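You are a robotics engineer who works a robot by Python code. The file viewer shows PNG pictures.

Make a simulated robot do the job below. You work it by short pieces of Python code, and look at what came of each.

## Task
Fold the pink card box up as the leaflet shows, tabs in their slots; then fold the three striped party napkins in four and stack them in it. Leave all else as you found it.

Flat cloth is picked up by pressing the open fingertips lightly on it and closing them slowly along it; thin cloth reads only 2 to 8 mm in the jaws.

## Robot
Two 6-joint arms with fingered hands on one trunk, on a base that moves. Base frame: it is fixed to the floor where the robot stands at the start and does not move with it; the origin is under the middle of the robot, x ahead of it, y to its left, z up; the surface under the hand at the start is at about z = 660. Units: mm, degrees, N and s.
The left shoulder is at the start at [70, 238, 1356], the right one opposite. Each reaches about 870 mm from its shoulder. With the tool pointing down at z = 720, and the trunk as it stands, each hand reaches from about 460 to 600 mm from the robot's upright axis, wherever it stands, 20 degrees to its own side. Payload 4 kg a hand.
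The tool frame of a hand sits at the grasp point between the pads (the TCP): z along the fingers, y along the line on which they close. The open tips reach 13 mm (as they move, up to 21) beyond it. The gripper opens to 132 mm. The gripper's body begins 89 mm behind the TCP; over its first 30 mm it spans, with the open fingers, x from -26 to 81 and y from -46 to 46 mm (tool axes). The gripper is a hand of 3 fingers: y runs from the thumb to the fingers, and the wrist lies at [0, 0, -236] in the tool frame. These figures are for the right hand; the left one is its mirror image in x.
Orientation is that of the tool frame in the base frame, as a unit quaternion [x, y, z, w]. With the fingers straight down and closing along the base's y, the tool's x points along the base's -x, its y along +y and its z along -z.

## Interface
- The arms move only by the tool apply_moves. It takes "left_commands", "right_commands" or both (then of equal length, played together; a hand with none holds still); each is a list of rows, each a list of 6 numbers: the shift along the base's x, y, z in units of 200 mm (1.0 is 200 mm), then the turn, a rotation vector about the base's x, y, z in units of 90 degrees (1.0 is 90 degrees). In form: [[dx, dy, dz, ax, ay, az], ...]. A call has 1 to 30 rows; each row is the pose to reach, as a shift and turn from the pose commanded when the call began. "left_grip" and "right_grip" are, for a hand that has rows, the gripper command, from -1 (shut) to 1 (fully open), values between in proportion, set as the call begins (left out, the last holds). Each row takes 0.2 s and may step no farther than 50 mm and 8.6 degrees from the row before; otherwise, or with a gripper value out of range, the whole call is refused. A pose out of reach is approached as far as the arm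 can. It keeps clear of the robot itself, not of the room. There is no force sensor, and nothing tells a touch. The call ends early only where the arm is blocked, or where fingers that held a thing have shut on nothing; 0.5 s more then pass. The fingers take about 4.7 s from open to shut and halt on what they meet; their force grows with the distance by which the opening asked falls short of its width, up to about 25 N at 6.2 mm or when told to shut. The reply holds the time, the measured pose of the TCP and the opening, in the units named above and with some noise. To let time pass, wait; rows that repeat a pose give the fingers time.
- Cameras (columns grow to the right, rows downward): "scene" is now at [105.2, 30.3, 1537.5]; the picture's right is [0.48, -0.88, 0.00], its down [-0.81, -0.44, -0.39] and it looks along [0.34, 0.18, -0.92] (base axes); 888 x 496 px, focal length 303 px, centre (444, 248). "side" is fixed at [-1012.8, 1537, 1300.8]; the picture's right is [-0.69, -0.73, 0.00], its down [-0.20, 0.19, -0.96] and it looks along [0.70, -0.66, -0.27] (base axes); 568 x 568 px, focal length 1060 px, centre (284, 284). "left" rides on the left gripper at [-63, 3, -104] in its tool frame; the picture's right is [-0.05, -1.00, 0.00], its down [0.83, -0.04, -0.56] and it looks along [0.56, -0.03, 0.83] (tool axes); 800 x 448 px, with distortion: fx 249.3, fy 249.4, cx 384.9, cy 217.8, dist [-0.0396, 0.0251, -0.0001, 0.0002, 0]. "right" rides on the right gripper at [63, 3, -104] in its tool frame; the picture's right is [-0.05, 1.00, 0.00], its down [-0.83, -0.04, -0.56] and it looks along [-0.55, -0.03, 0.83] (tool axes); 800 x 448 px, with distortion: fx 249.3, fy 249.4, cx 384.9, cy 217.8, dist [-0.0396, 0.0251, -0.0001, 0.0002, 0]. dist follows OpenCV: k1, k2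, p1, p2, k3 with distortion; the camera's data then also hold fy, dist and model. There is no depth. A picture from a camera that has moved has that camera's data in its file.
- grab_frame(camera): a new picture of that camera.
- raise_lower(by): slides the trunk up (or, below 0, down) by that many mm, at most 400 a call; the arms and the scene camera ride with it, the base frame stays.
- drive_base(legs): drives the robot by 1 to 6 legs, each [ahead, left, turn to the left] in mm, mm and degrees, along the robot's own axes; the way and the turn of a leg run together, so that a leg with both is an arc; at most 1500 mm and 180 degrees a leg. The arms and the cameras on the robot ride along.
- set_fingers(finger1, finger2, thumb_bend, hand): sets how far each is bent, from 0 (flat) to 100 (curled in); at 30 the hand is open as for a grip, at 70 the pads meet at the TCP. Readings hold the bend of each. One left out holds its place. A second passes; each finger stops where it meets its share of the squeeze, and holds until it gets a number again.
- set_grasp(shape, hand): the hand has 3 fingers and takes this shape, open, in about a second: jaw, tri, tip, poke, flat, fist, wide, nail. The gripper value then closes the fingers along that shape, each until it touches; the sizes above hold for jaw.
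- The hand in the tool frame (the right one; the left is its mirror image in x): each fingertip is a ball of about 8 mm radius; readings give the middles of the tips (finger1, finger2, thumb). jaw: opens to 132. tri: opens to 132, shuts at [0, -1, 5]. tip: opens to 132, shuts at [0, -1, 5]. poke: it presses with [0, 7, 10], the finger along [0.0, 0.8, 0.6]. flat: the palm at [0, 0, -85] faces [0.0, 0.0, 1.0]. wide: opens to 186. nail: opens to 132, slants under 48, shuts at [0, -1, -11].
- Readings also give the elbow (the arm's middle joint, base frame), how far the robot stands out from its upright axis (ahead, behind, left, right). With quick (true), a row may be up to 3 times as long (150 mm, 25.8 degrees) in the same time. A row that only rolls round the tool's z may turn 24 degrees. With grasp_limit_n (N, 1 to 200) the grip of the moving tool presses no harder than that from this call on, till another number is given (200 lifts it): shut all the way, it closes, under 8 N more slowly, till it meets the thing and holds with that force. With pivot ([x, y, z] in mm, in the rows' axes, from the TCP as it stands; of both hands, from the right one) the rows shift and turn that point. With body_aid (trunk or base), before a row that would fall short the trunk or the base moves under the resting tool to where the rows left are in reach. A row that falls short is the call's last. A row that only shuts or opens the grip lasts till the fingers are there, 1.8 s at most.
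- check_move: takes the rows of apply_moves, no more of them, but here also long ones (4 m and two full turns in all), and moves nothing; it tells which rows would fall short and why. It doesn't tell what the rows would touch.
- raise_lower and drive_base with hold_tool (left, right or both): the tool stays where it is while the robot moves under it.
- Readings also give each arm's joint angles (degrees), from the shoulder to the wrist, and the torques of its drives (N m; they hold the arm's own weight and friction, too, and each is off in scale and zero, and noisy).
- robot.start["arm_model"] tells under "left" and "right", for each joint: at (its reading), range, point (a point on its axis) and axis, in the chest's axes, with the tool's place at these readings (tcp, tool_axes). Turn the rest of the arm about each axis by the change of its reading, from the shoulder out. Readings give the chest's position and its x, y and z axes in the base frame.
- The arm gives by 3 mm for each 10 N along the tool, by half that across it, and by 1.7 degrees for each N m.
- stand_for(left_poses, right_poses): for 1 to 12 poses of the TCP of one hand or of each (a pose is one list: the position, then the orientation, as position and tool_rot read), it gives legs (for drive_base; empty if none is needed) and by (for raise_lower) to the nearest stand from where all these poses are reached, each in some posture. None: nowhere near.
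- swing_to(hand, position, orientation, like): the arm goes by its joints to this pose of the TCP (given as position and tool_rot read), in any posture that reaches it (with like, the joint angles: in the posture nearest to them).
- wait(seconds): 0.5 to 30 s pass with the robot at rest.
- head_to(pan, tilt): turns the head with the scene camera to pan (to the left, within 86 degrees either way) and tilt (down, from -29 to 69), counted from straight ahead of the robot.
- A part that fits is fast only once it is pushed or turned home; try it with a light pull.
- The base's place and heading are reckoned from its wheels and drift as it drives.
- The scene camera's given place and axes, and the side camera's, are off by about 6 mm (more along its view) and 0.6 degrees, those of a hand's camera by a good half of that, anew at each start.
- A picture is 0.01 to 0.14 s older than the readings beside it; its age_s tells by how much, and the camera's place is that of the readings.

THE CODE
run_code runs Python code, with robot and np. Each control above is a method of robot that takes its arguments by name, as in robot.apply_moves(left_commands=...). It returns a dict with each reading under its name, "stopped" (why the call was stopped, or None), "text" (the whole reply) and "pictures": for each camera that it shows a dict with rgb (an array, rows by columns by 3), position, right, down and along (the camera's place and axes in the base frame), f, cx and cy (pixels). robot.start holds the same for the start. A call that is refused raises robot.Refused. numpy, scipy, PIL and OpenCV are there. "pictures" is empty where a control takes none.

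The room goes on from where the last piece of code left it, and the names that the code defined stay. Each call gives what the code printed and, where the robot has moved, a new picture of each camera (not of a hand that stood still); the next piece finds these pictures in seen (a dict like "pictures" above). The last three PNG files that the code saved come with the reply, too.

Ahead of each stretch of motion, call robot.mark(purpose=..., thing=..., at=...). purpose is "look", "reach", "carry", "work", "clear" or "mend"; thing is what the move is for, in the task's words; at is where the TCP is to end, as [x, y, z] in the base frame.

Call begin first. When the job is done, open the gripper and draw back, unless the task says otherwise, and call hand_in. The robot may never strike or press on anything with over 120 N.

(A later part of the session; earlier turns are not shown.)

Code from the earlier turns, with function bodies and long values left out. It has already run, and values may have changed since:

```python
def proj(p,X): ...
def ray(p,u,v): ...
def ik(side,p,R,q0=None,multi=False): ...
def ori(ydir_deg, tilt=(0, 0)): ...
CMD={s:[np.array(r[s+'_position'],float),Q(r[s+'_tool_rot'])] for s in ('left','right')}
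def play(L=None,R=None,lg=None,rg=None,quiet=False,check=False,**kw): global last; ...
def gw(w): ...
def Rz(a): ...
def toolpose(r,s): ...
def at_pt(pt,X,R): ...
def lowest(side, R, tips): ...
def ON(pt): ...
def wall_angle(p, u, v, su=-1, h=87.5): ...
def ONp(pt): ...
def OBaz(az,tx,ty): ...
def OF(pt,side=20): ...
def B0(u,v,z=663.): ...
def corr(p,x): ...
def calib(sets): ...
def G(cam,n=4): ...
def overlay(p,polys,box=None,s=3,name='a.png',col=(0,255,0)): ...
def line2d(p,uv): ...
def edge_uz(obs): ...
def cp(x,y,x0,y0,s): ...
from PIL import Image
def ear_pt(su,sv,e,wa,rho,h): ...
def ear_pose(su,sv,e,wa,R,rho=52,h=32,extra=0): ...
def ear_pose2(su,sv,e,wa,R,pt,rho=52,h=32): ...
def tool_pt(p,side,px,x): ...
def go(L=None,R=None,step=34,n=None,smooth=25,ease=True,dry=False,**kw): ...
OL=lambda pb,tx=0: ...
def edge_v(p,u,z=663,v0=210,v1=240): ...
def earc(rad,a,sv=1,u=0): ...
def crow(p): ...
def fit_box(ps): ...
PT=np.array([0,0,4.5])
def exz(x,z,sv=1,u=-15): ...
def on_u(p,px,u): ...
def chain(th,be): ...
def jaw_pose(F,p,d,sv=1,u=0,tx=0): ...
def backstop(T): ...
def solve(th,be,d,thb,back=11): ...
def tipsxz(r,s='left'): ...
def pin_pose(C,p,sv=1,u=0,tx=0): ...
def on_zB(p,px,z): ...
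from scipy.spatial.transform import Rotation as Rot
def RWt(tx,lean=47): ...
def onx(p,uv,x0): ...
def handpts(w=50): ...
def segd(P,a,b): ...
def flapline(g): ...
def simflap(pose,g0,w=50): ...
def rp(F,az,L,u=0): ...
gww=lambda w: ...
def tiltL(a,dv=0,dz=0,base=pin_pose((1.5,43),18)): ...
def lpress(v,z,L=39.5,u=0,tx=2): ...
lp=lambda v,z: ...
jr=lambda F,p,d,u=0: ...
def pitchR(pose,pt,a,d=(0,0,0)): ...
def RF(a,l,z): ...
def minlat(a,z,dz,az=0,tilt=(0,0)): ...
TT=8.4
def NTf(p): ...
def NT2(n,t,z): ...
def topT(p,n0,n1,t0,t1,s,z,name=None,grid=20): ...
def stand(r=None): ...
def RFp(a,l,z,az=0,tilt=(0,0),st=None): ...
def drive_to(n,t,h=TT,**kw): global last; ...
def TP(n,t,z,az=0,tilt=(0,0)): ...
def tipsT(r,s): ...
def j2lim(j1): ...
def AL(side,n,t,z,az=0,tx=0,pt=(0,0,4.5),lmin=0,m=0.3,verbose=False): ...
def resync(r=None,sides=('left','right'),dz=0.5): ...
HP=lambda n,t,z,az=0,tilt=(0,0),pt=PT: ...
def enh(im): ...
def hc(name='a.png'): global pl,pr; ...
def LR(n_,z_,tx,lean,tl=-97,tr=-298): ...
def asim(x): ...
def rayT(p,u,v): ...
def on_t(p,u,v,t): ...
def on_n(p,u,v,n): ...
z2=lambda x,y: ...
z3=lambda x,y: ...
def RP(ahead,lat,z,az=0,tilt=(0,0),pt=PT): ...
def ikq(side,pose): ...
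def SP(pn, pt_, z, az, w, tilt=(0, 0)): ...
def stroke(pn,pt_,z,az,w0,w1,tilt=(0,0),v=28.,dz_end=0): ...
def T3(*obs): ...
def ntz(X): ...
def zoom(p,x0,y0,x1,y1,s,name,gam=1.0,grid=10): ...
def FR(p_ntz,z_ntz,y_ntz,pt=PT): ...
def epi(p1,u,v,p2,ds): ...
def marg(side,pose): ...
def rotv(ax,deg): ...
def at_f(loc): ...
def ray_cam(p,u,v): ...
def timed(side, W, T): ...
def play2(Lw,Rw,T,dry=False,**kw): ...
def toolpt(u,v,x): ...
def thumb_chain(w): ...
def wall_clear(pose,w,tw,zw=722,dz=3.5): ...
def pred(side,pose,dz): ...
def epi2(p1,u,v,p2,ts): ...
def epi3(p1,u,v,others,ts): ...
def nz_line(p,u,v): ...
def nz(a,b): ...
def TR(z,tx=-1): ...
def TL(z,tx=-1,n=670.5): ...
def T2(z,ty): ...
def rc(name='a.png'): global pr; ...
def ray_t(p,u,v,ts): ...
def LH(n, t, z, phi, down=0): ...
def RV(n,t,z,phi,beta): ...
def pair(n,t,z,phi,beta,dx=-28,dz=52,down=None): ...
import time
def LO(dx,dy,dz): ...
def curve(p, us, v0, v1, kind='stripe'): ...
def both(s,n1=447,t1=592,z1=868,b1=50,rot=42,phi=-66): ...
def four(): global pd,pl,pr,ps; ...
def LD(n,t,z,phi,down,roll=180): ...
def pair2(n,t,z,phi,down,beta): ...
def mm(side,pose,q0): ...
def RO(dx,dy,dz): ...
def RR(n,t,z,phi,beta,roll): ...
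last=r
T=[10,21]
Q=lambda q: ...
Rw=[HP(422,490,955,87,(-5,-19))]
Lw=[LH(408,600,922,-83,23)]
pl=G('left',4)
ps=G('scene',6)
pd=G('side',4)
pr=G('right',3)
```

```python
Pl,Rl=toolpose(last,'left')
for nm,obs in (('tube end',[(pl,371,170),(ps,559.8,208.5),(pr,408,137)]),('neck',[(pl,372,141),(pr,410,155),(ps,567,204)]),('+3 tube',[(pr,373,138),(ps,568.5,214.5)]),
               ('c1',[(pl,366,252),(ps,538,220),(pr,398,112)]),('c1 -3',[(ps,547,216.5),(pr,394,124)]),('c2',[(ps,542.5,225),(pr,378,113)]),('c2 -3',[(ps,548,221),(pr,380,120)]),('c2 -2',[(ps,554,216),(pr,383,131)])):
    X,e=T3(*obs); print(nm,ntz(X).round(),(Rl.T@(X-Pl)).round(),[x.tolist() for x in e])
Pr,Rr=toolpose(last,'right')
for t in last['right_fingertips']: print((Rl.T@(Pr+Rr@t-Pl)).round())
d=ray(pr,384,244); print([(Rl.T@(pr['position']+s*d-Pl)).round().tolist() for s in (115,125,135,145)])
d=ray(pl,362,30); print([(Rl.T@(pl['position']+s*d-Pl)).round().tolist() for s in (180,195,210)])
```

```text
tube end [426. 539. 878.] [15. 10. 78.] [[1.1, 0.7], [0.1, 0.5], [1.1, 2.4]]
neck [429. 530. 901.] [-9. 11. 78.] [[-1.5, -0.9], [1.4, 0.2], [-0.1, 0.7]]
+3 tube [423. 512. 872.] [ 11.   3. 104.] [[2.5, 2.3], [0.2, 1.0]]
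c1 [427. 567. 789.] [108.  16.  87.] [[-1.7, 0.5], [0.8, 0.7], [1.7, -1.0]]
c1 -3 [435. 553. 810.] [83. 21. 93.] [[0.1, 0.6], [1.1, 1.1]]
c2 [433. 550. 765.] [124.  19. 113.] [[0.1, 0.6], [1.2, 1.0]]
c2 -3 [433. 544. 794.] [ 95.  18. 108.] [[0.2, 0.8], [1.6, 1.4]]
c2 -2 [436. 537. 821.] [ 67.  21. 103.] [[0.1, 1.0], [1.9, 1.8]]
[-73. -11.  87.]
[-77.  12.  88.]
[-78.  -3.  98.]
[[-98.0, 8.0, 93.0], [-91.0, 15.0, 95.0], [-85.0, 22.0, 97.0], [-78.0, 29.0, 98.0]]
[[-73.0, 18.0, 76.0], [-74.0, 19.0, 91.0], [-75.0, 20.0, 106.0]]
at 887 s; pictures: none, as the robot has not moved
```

```python
Lb=[CMD['left'][0].copy(),CMD['left'][1].copy()]
def LO2(dx,dy,dz): return (Lb[0]+Lb[1]@np.array([dx,dy,dz],float),Lb[1])
W=[LO2(-4,4,55),LO2(-4,3.5,77),LO2(-4,-6,82),LO2(-4,-8,93)]
print([marg('left',w) for w in W])
robot.mark(purpose='mend',thing='teal striped napkin: take the end of its folded edge with the left hand',at=W[-1][0].round().tolist())
r=play2(W,None,[4,7,9,11],lg=gw(26),quiet=True)
print(r['left_fingertips'])
pl=G('left',3); ps=G('scene',4); pr=G('right',3)
zoom(pl,290,20,480,300,4,'a.png',grid=10,gam=0.6)
zoom(ps,530,170,620,260,12,'b.png',grid=5,gam=0.7)
zoom(pr,270,80,500,270,5,'c.png',grid=10,gam=0.7);
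```

```text
[(0.0, 4.8, [25.0, -6.0, 0.0, 58.0, 63.0, -78.0, -3.0]), (0.0, 3.2, [26.0, -8.0, 0.0, 53.0, 62.0, -76.0, -5.0]), (0.0, 1.9, [24.0, -8.0, 0.0, 56.0, 61.0, -76.0, -4.0]), (0.0, 1.0, [25.0, -9.0, 0.0, 54.0, 60.0, -75.0, -5.0])]
[[-11.8, 21.0, 4.9], [11.8, 20.8, 4.9], [0.2, -22.3, 4.3]]
at 900 s; pictures: scene, left, side, a.png, b.png, c.png
```

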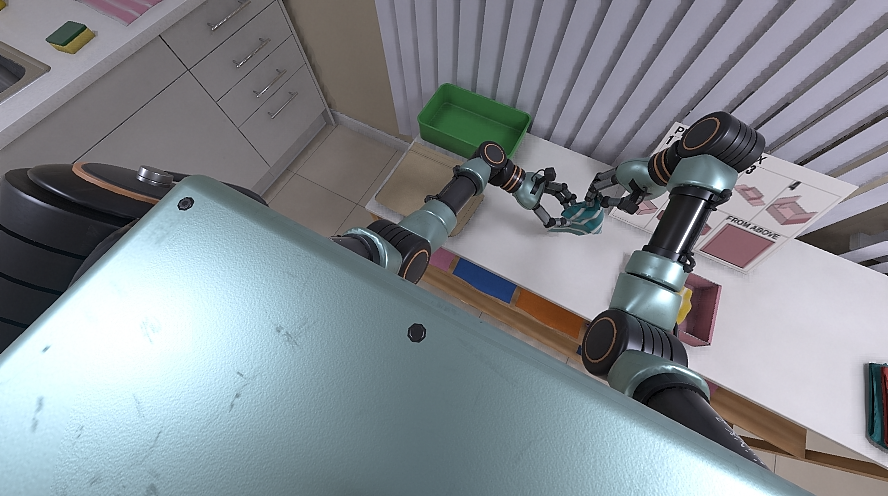

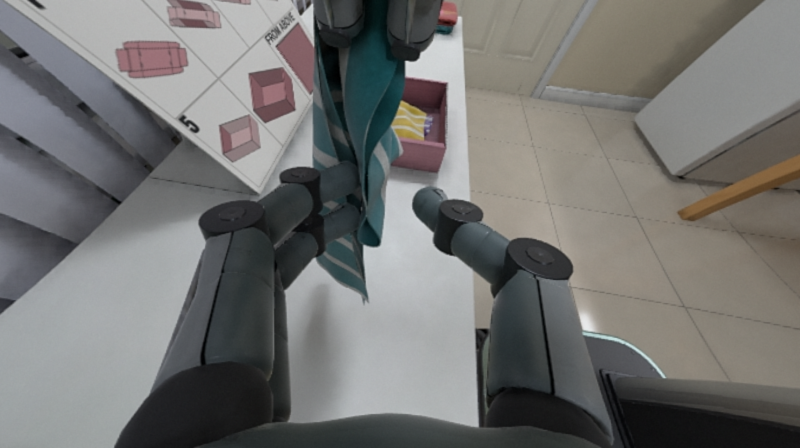

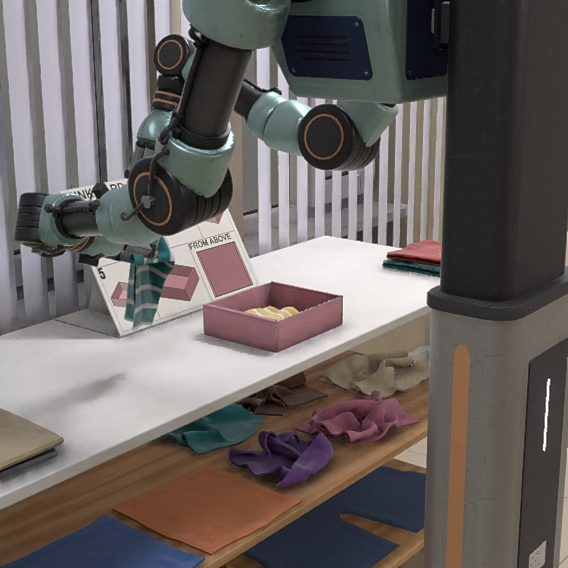

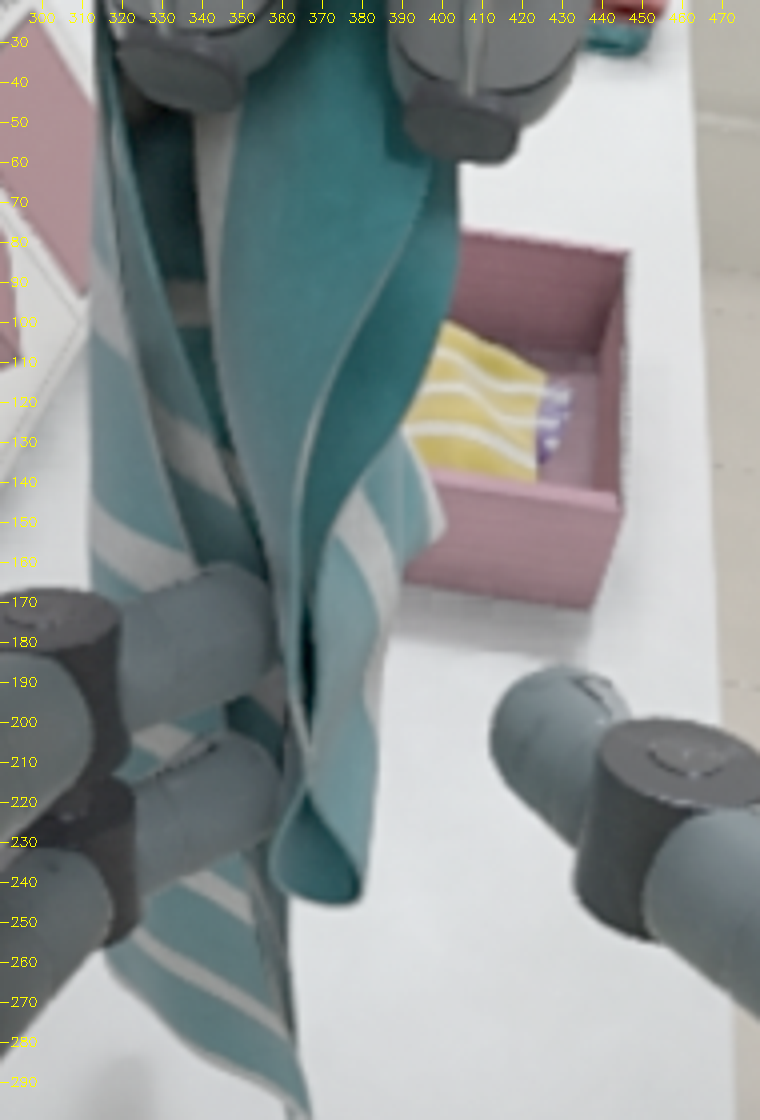

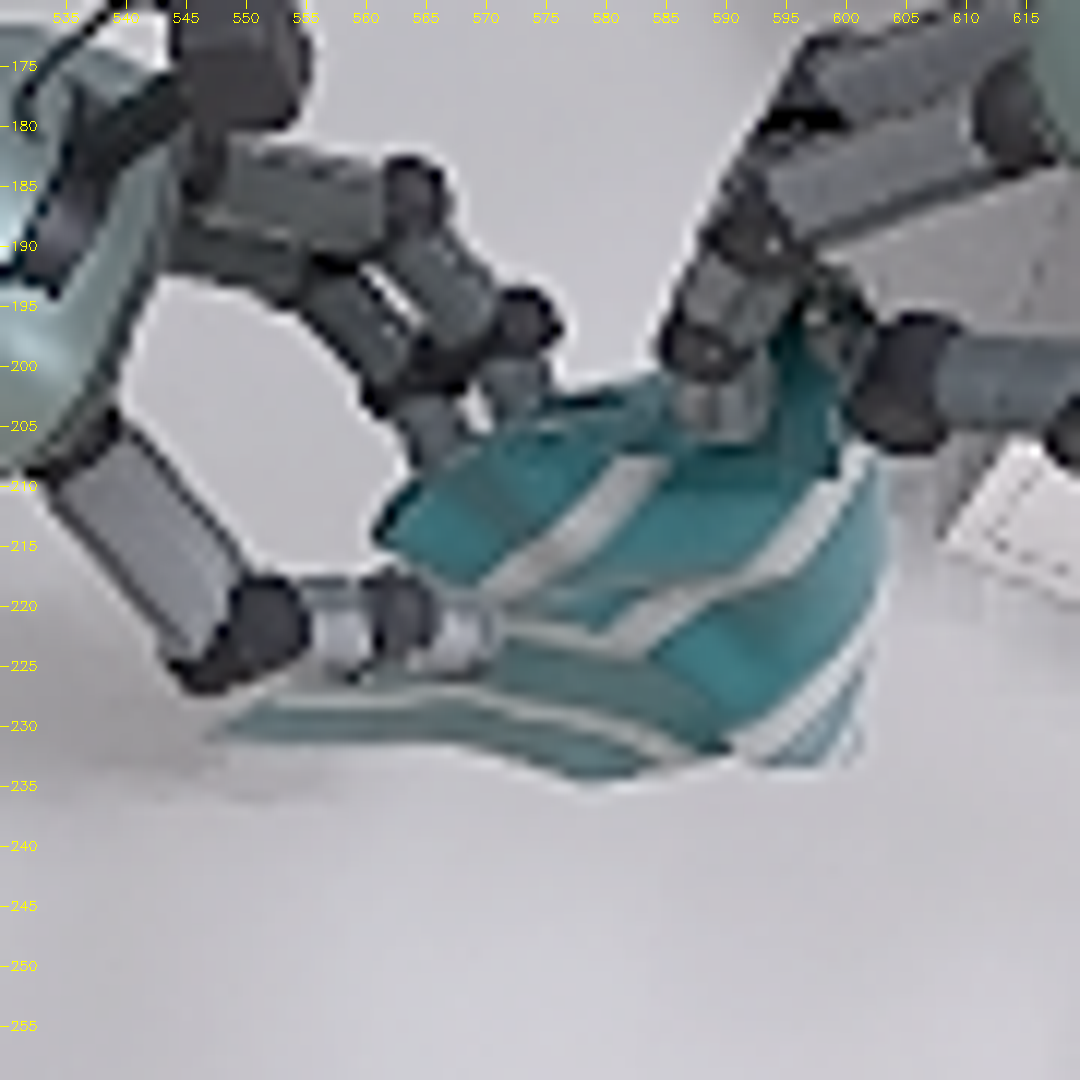

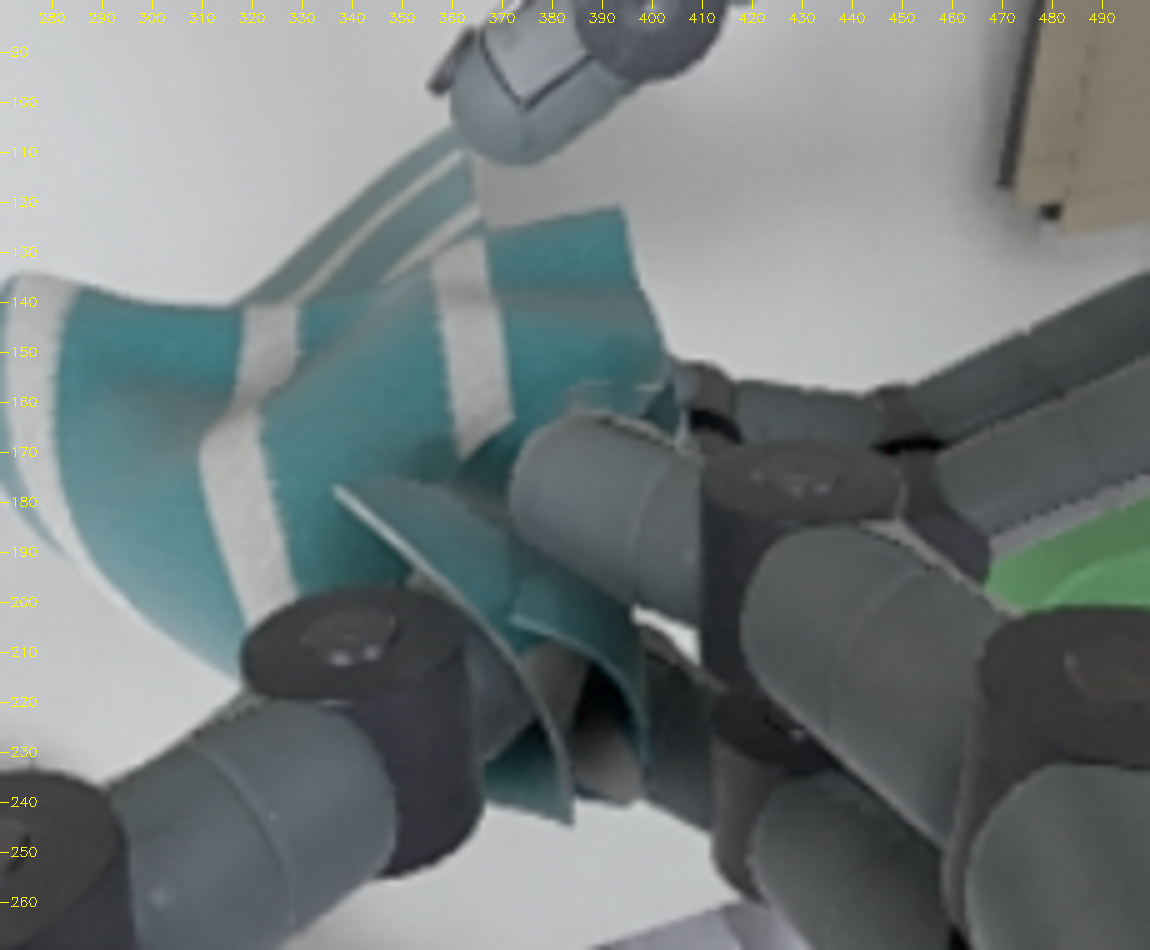

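```python
Pl,Rl=toolpose(last,'left')
X,e=T3((pl,369,245),(pr,394,121),(ps,561,214)); d=(Rl.T@(X-Pl)); print(d.round(1),[x.tolist() for x in e])
if d[2]<-9:
    robot.mark(purpose='mend',thing='teal striped napkin: take the end of its folded edge with the left hand',at=LO2(-4,-4,93)[0].round().tolist())
    r=play(L=[LO2(-4,-7,93),LO2(-4,-5.5,93),LO2(-4,-4,93)],lg=-1,grasp_limit_n=10,quiet=True)
    time.sleep(1)
    print(r['left_fingertips'])
    pl=G('left',3); ps=G('scene',4); pr=G('right',3)
    zoom(pl,290,20,480,300,4,'a.png',grid=10,gam=0.6)
    zoom(ps,530,170,620,260,12,'b.png',grid=5,gam=0.7)
    zoom(pr,270,80,500,270,5,'c.png',grid=10,gam=0.7)
```

```text
[20.6  5.6 -5.5] [[3.4, 1.2], [1.9, 4.9], [-0.0, 1.0]]
at 900 s; pictures: none, as the robot has not moved
```

```python
robot.mark(purpose='mend',thing='teal striped napkin: take the end of its folded edge with the left hand',at=LO2(-4,-4,96)[0].round().tolist())
r=play(L=[LO2(-4,-7,94),LO2(-4,-5.5,95),LO2(-4,-4,96)],lg=-1,grasp_limit_n=12,quiet=True)
time.sleep(1)
print(r['left_fingertips'])
pl=G('left',3); ps=G('scene',4); pr=G('right',3)
zoom(pl,290,20,480,300,4,'a.png',grid=10,gam=0.6)
zoom(ps,530,170,620,260,12,'b.png',grid=5,gam=0.7)
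zoom(pr,270,80,500,270,5,'c.png',grid=10,gam=0.7);
```

```text
[[-12.0, 6.3, 6.1], [11.9, 8.6, 5.2], [0.2, -9.2, 5.0]]
at 911 s; pictures: scene, left, side, a.png, b.png, c.png
```

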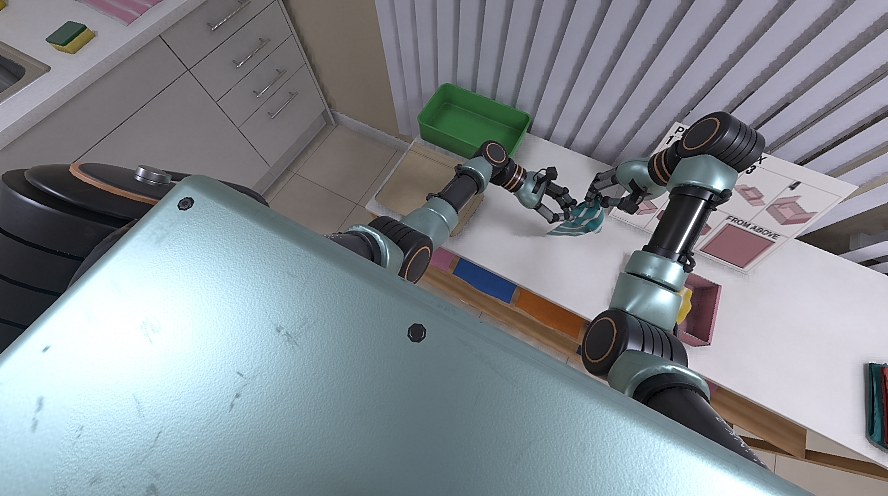

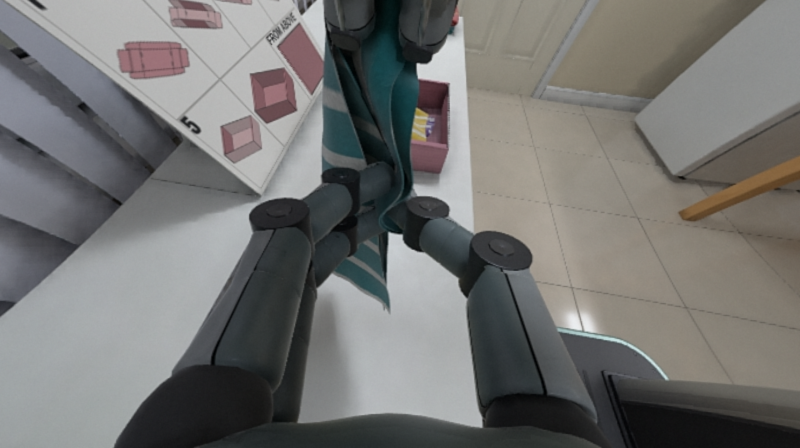

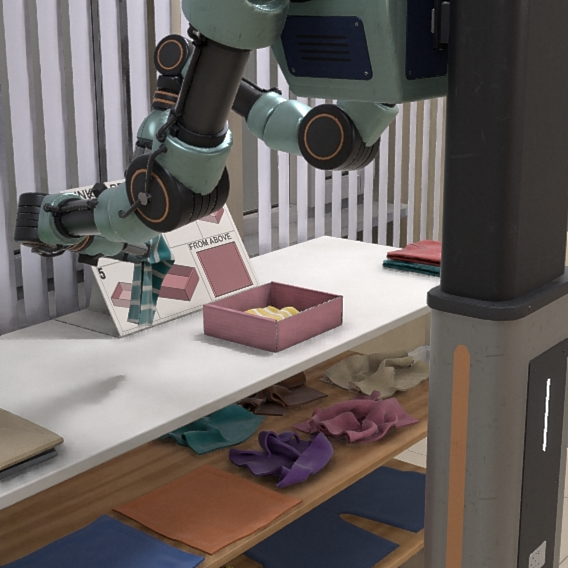

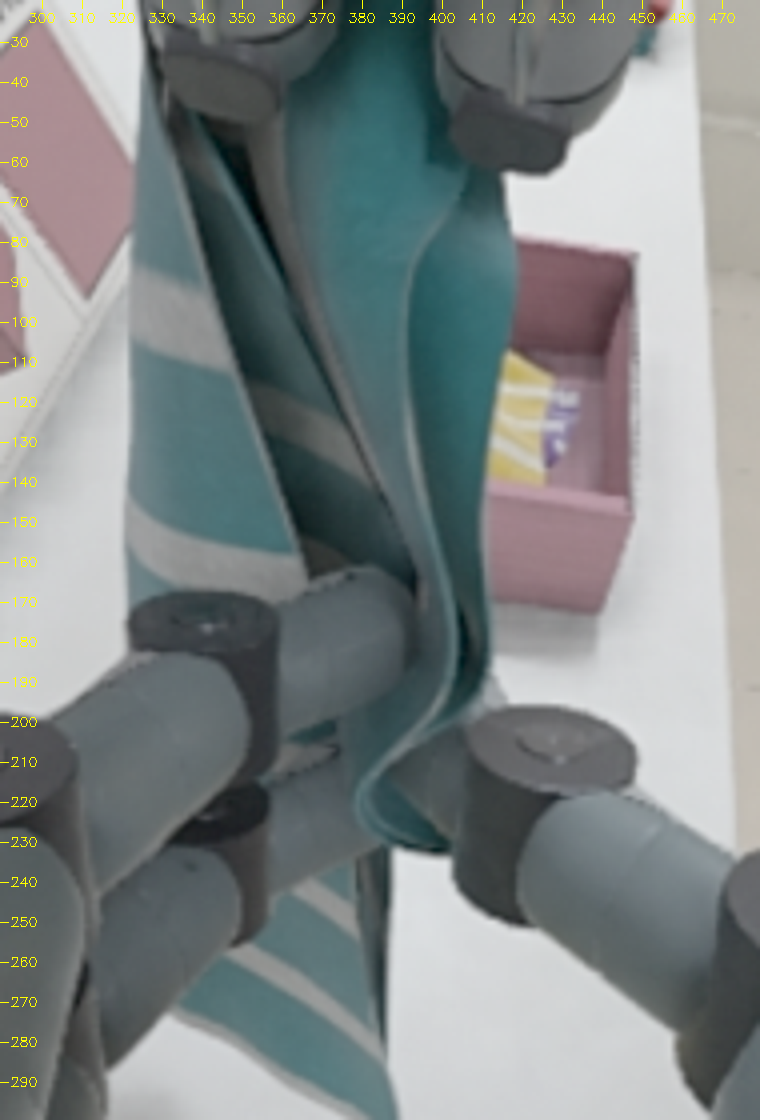

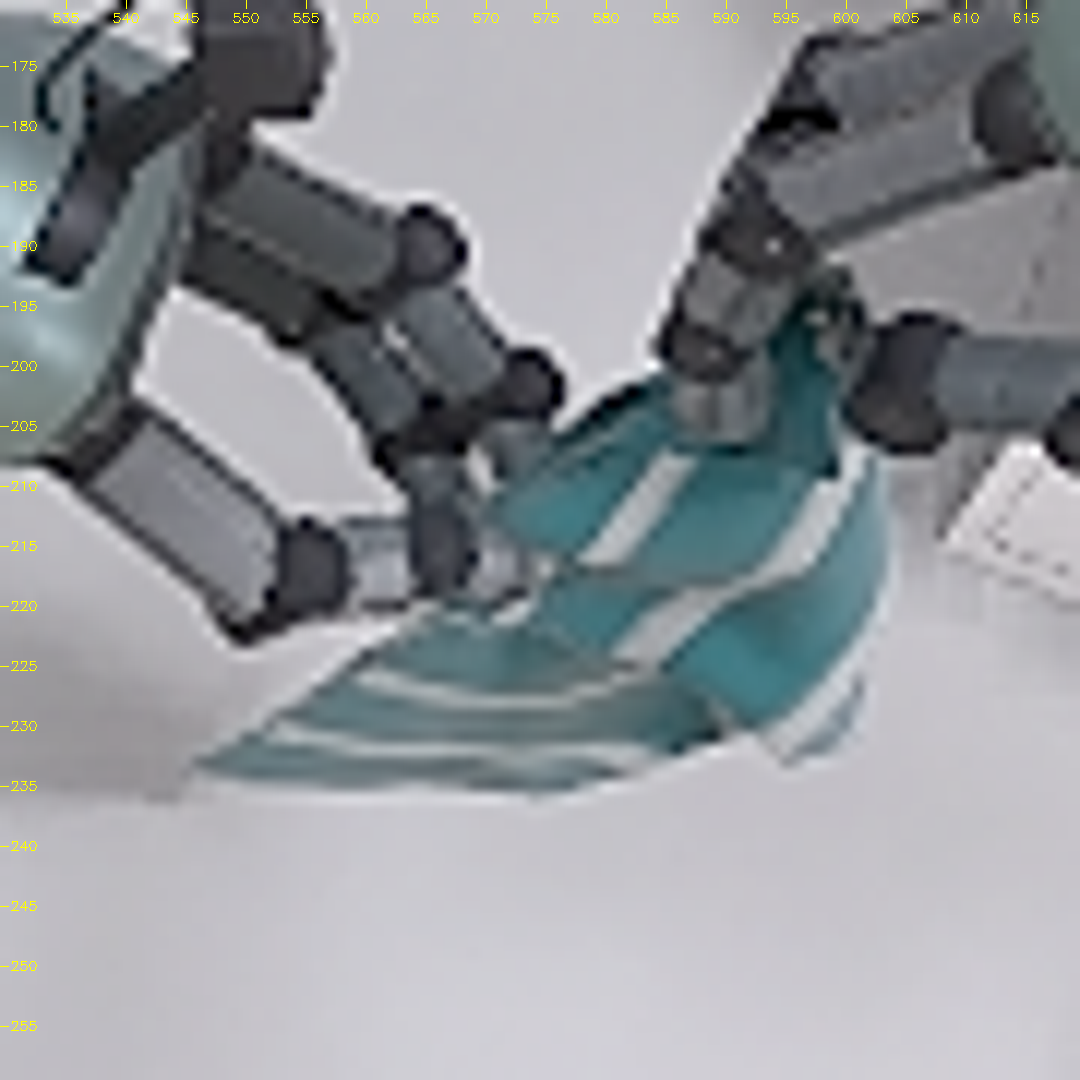

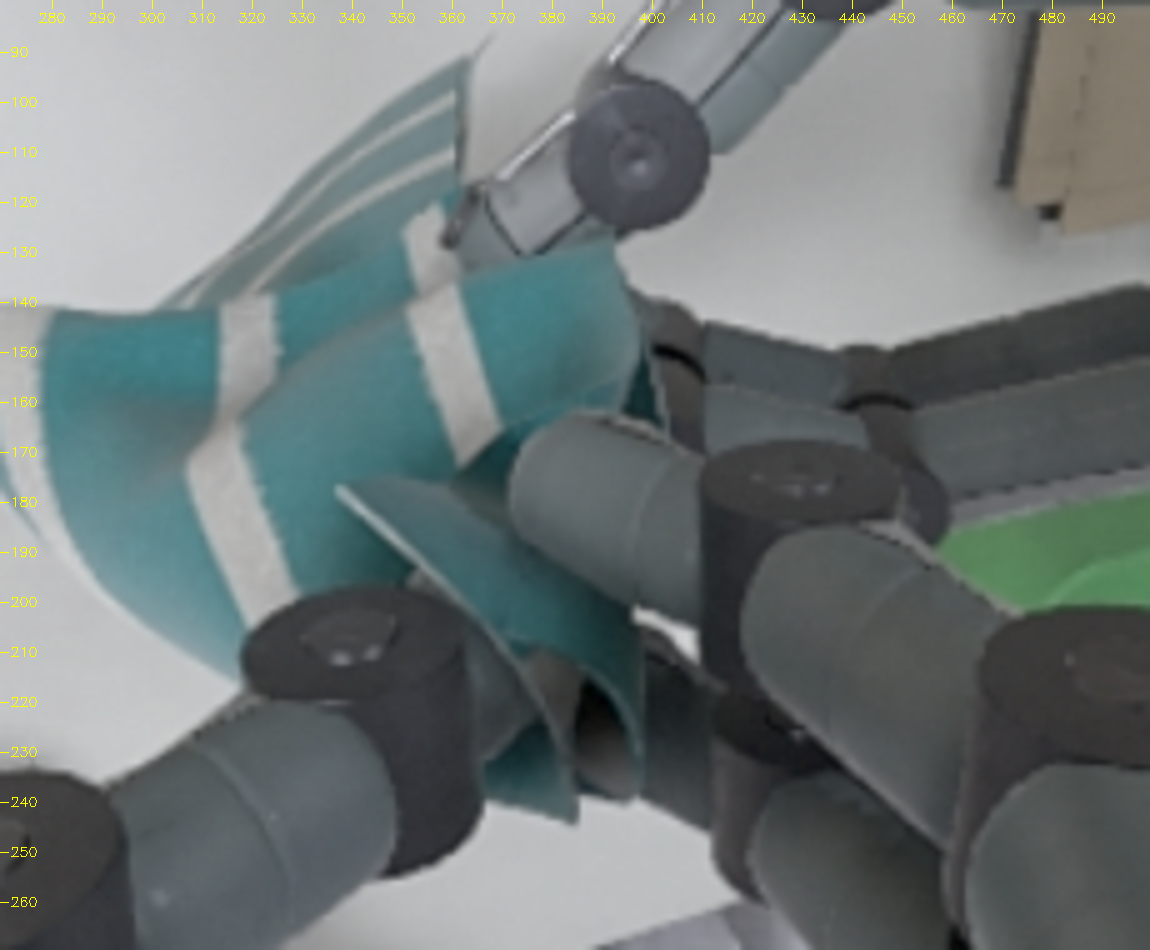

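```python
def ik_at(side,pose,bn,bt,cz,q0):
    c=NT2(bn+2,bt+3,cz); A=Rz(TT)
    e,q=ik(side,A.T@(pose[0]-c),A.T@pose[1],q0,False)
    return min(q[1]-j2lim(q[0]),115+q[5],(q[3]-11)/2)-3*e,q
way=[(385,975,-10),(378,930,-8),(440,860,-2),(520,802,-4),(472,772,-8),(412,720,-12)]
qL=[25,-3,0,70,10,-100,5]; qR=[35,-3,0,60,45,-95,0]
for cz in (1345,1300,1245):
  for bn in (-130,-90,-50):
    for bt in (90,):
      row=[]
      for n,z,tx in way:
        a,_=ik_at('left',HP(n,206,z,0,(tx,18)),bn,bt,cz,qL); b,_=ik_at('right',HP(n,122,z,0,(tx,-52)),bn,bt,cz,qR)
        row.append((round(a),round(b)))
      print(cz,bn,bt,row)
print(tipsT(last,'left'),tipsT(last,'right'))
```

```text
1345 -130 90 [(-1, -5), (-1, -4), (5, 4), (-23, -139), (8, -66), (4, -28)]
1345 -90 90 [(-4, -8), (-3, -6), (3, 1), (9, -59), (4, 6), (3, 2)]
1345 -50 90 [(-27, -11), (-5, -8), (1, -2), (5, 7), (3, 2), (2, 1)]
1300 -130 90 [(-57, -7), (-1, -5), (5, 2), (11, -77), (6, 5), (3, 2)]
1300 -90 90 [(-96, -10), (-28, -8), (2, -1), (8, 5), (3, 3), (2, 0)]
1300 -50 90 [(-119, -14), (-52, -11), (0, -3), (5, 4), (2, 0), (1, -1)]
1245 -130 90 [(-163, -8), (-103, -7), (5, 1), (12, -10), (6, 5), (2, 0)]
1245 -90 90 [(-208, -12), (-143, -10), (1, -2), (8, 6), (3, 1), (1, -1)]
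1245 -50 90 [(-218, -38), (-163, -17), (-35, -4), (4, 2), (1, -2), (0, -2)]
[[422.7, 504.7, 898.1], [423.5, 515.0, 876.4], [406.5, 508.3, 887.4]] [[411.6, 493.3, 956.6], [434.4, 494.2, 959.3], [421.7, 482.6, 956.8]]
at 911 s; pictures: none, as the robot has not moved
```

```python
way=[(385,975,-12,76),(378,930,-10,74),(440,860,-3,68),(520,802,-4,62),(472,772,-8,58),(412,720,-12,55)]
for cz in (1345,1310):
  for bn in (-90,-65):
    for bt in (60,80):
      row=[]
      for n,z,tx,le in way:
        a,qa=ik_at('left',HP(n,206,z,0,(tx,16)),bn,bt,cz,qL); b,qb=ik_at('right',HP(n,122,z,0,(tx,-le)),bn,bt,cz,qR)
        row.append((round(a),round(b)))
      print(cz,bn,bt,row)
print(np.round(HP(0,0,0,0,(-12,-76))[1].T@Rz(TT),2))
```

```text
1345 -90 60 [(1, -2), (2, -1), (6, 2), (11, -116), (7, -33), (5, 2)]
1345 -90 80 [(-4, 1), (-3, 2), (3, 4), (9, -110), (4, -26), (3, 3)]
1345 -65 60 [(-4, -3), (1, -2), (5, 1), (9, -69), (6, 4), (5, -1)]
1345 -65 80 [(-6, 1), (-4, 1), (1, 3), (7, -63), (3, 5), (3, 1)]
1310 -90 60 [(-60, -3), (0, -2), (5, 1), (11, -62), (6, 4), (5, -1)]
1310 -90 80 [(-62, 0), (-4, 1), (2, 4), (9, -56), (4, 5), (2, 1)]
1310 -65 60 [(-75, -4), (-8, -3), (4, 0), (8, -14), (5, 1), (5, -2)]
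1310 -65 80 [(-77, 0), (-8, 0), (1, 2), (6, -8), (3, 2), (2, 0)]
[[-0.12  0.24  0.96]
 [ 0.98 -0.12  0.15]
 [ 0.15  0.96 -0.23]]
at 911 s; pictures: none, as the robot has not moved
```

```python
def VP(n,t,z,lean,tx=0,az=0):
    R=Rot.from_euler('y',tx,degrees=True).as_matrix()@ori(az,(0,lean)); return at_pt(PT,NT2(n,t,z),Rz(TT)@R)
way=[('entry',385,972,50),('land',380,925,0),('mid',440,860,0),('turn',517,800,0),('end',412,720,0)]
for cz,bn,bt in ((1300,-95,75),(1300,-110,75),(1280,-110,75),(1280,-125,80)):
    print(cz,bn,bt)
    for nm,n,z,dc in way:
        outL=[];outR=[]
        for tx in (0,-12):
            outL.append([(le,round(ik_at('left',VP(n,206,z,le,tx),bn,bt,cz+dc,qL)[0])) for le in (10,20,30)])
            outR.append([(le,round(ik_at('right',VP(n,122,z,-le,tx),bn,bt,cz+dc,qR)[0])) for le in (50,62,74)])
        print('  ',nm,'L',outL,'R',outR)
```

```text
1300 -95 75
   entry L [[(10, -101), (20, -69), (30, 0)], [(10, -9), (20, 2), (30, 9)]] R [[(50, -8), (62, -2), (74, 1)], [(50, -11), (62, -3), (74, 1)]]
   land L [[(10, -111), (20, -79), (30, -5)], [(10, -9), (20, 2), (30, 9)]] R [[(50, -9), (62, -3), (74, 1)], [(50, -11), (62, -4), (74, 1)]]
   mid L [[(10, 0), (20, 6), (30, 12)], [(10, -3), (20, 4), (30, 11)]] R [[(50, -2), (62, 2), (74, 5)], [(50, -5), (62, 1), (74, 4)]]
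   turn L [[(10, 8), (20, 13), (30, 15)], [(10, 3), (20, 8), (30, 13)]] R [[(50, -29), (62, -76), (74, -138)], [(50, 5), (62, -34), (74, -115)]]
   end L [[(10, 1), (20, 6), (30, 11)], [(10, -1), (20, 5), (30, 11)]] R [[(50, 1), (62, -12), (74, -91)], [(50, -1), (62, 4), (74, -73)]]
1300 -110 75
   entry L [[(10, -87), (20, -56), (30, 1)], [(10, -8), (20, 3), (30, 10)]] R [[(50, -7), (62, -2), (74, 2)], [(50, -10), (62, -3), (74, 2)]]
   land L [[(10, -98), (20, -66), (30, 0)], [(10, -8), (20, 2), (30, 9)]] R [[(50, -8), (62, -2), (74, 2)], [(50, -10), (62, -3), (74, 1)]]
   mid L [[(10, 1), (20, 7), (30, 12)], [(10, -2), (20, 5), (30, 11)]] R [[(50, -1), (62, 3), (74, 7)], [(50, -4), (62, 1), (74, 5)]]
   turn L [[(10, 10), (20, 13), (30, 10)], [(10, 5), (20, 9), (30, 14)]] R [[(50, -60), (62, -105), (74, -166)], [(50, 3), (62, -63), (74, -143)]]
   end L [[(10, 2), (20, 7), (30, 11)], [(10, 0), (20, 6), (30, 10)]] R [[(50, 3), (62, -37), (74, -115)], [(50, 0), (62, -3), (74, -96)]]
1280 -110 75
   entry L [[(10, -129), (20, -95), (30, -20)], [(10, -8), (20, 1), (30, 7)]] R [[(50, -8), (62, -2), (74, 1)], [(50, -10), (62, -3), (74, 1)]]
   land L [[(10, -141), (20, -106), (30, -28)], [(10, -16), (20, 0), (30, 6)]] R [[(50, -8), (62, -3), (74, 1)], [(50, -11), (62, -4), (74, 1)]]
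   mid L [[(10, 1), (20, 7), (30, 11)], [(10, -2), (20, 5), (30, 11)]] R [[(50, -2), (62, 3), (74, 6)], [(50, -4), (62, 1), (74, 5)]]
   turn L [[(10, 10), (20, 14), (30, 14)], [(10, 4), (20, 9), (30, 14)]] R [[(50, -34), (62, -78), (74, -137)], [(50, 6), (62, -35), (74, -113)]]
   end L [[(10, 1), (20, 6), (30, 11)], [(10, -1), (20, 5), (30, 11)]] R [[(50, 1), (62, -3), (74, -79)], [(50, -1), (62, 4), (74, -60)]]
1280 -125 80
   entry L [[(10, -111), (20, -79), (30, -10)], [(10, -8), (20, 2), (30, 7)]] R [[(50, -6), (62, -1), (74, 3)], [(50, -8), (62, -2), (74, 2)]]
   land L [[(10, -123), (20, -91), (30, -19)], [(10, -8), (20, 1), (30, 7)]] R [[(50, -6), (62, -1), (74, 3)], [(50, -9), (62, -2), (74, 2)]]
   mid L [[(10, 2), (20, 7), (30, 12)], [(10, -2), (20, 5), (30, 11)]] R [[(50, 0), (62, 4), (74, 8)], [(50, -2), (62, 2), (74, 6)]]
   turn L [[(10, 10), (20, 11), (30, 7)], [(10, 6), (20, 10), (30, 15)]] R [[(50, -64), (62, -107), (74, -165)], [(50, -1), (62, -64), (74, -141)]]
   end L [[(10, 2), (20, 6), (30, 11)], [(10, -1), (20, 5), (30, 10)]] R [[(50, 4), (62, -28), (74, -102)], [(50, 0), (62, 6), (74, -83)]]
at 911 s; pictures: none, as the robot has not moved
```

```python
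Rc=np.array([[400,545,963],[366,600,969],[342,628,974.]])
Rw=[VP(*Rc[0],-42,-6,45),VP(*Rc[1],-65,-10,12),VP(*Rc[2],-76,-12,0)]
off=np.array([[-6,52,-46],[-2,70,-14],[0,75,12.]])
Lw=[VP(*(Rc[0]+off[0]),54,-4,5),VP(*(Rc[1]+off[1]),35,-9,2),VP(*(Rc[2]+off[2]),23,-12,0)]
T=[8,14,18]
for a,b in list(zip(timed('left',Lw,T),timed('right',Rw,T)))[1::2]:
    print(marg('left',a),marg('right',b),round(np.linalg.norm(a[0]+a[1]@PT-b[0]-b[1]@PT-[0,0,4])))
play2(Lw,Rw,T,dry=True)
```

```text
(0.0, 2.2, [25.0, -8.0, 0.0, 58.0, 57.0, -78.0, -2.0]) (0.0, 2.8, [29.0, -9.0, 0.0, 84.0, 17.0, -107.0, -68.0]) 74
(0.0, 3.4, [23.0, -7.0, 0.0, 63.0, 55.0, -82.0, 1.0]) (0.0, 3.8, [28.0, -7.0, 0.0, 84.0, 25.0, -105.0, -56.0]) 74
(0.0, 4.8, [22.0, -5.0, 0.0, 69.0, 52.0, -86.0, 4.0]) (0.0, 4.1, [26.0, -7.0, 0.0, 85.0, 31.0, -103.0, -46.0]) 73
(0.0, 6.4, [22.0, -4.0, 0.0, 74.0, 51.0, -90.0, 6.0]) (0.0, 3.7, [23.0, -6.0, 0.0, 87.0, 36.0, -100.0, -35.0]) 72
(0.0, 6.8, [19.0, -3.0, 0.0, 83.0, 45.0, -94.0, 9.0]) (0.0, 4.4, [21.0, -5.0, 0.0, 85.0, 45.0, -97.0, -27.0]) 72
(0.0, 7.2, [17.0, -2.0, 0.0, 92.0, 40.0, -99.0, 10.0]) (0.0, 4.0, [18.0, -5.0, 0.0, 85.0, 52.0, -94.0, -19.0]) 72
(0.0, 7.0, [15.0, -2.0, 0.0, 100.0, 34.0, -103.0, 11.0]) (0.0, 3.1, [15.0, -6.0, 0.0, 85.0, 59.0, -89.0, -12.0]) 72
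(0.0, 6.0, [14.0, -3.0, 0.0, 107.0, 27.0, -108.0, 10.0]) (0.0, 2.3, [13.0, -7.0, 0.0, 84.0, 64.0, -88.0, -10.0]) 73
(0.0, 3.6, [13.0, -5.0, 0.0, 113.0, 19.0, -113.0, 8.0]) (0.0, 1.5, [11.0, -8.0, 0.0, 83.0, 69.0, -87.0, -8.0]) 75
in reach
at 916 s; pictures: scene, side
```

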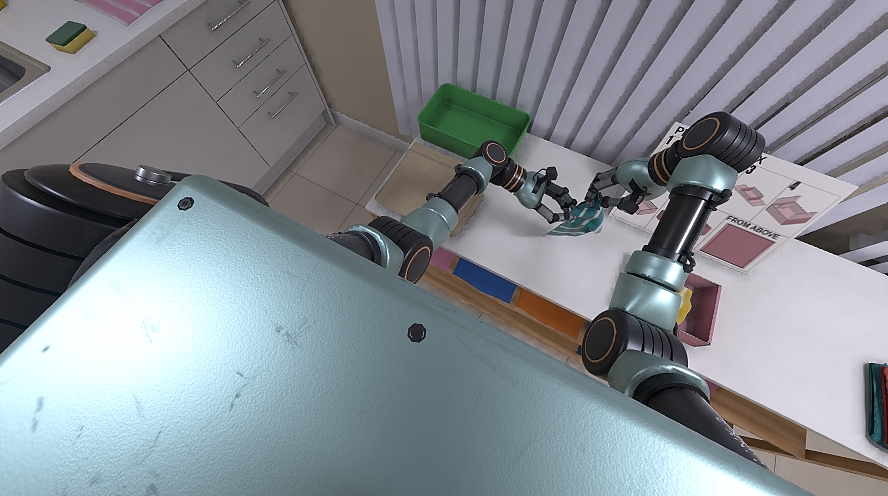

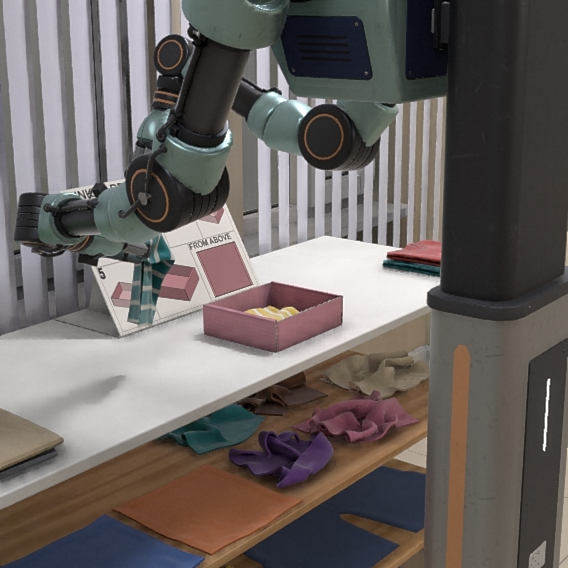

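```python
robot.mark(purpose='mend',thing='teal striped napkin: spread its short edge between both hands',at=Rw[-1][0].round().tolist())
r=play2(Lw,Rw,T,quiet=True)
print(tipsT(r,'left'),tipsT(r,'right'),r['left_fingertips'],r['right_fingertips'])
time.sleep(1.5)
pl=G('left',3); pr=G('right',3); ps=G('scene',6); pd=G('side',4)
Image.fromarray(np.vstack([pl['rgb'][0:330,100:700],pr['rgb'][0:330,100:700]])).resize((1200,1320),Image.BICUBIC).save('a.png')
c=NT2(342,665,880); u,v=proj(ps,c).astype(int); zoom(ps,u-60,v-55,u+60,v+55,10,'b.png',grid=10,gam=0.8)
u,v=proj(pd,c).astype(int); zoom(pd,max(u-90,0),v-110,u+90,v+130,5,'c.png',grid=20,gam=0.8);
```

```text
[[345.6, 691.2, 988.6], [348.6, 713.1, 981.2], [335.4, 703.0, 982.7]] [[342.5, 632.7, 989.5], [349.6, 626.8, 968.4], [335.1, 627.4, 977.9]] [[-11.9, 3.7, 7.1], [11.3, 5.4, 5.8], [0.5, -7.4, 5.7]] [[10.9, 2.8, 7.6], [-12.0, 5.3, 6.8], [0.2, -6.9, 4.6]]
at 924 s; pictures: scene, right, left, side, a.png, b.png, c.png
```

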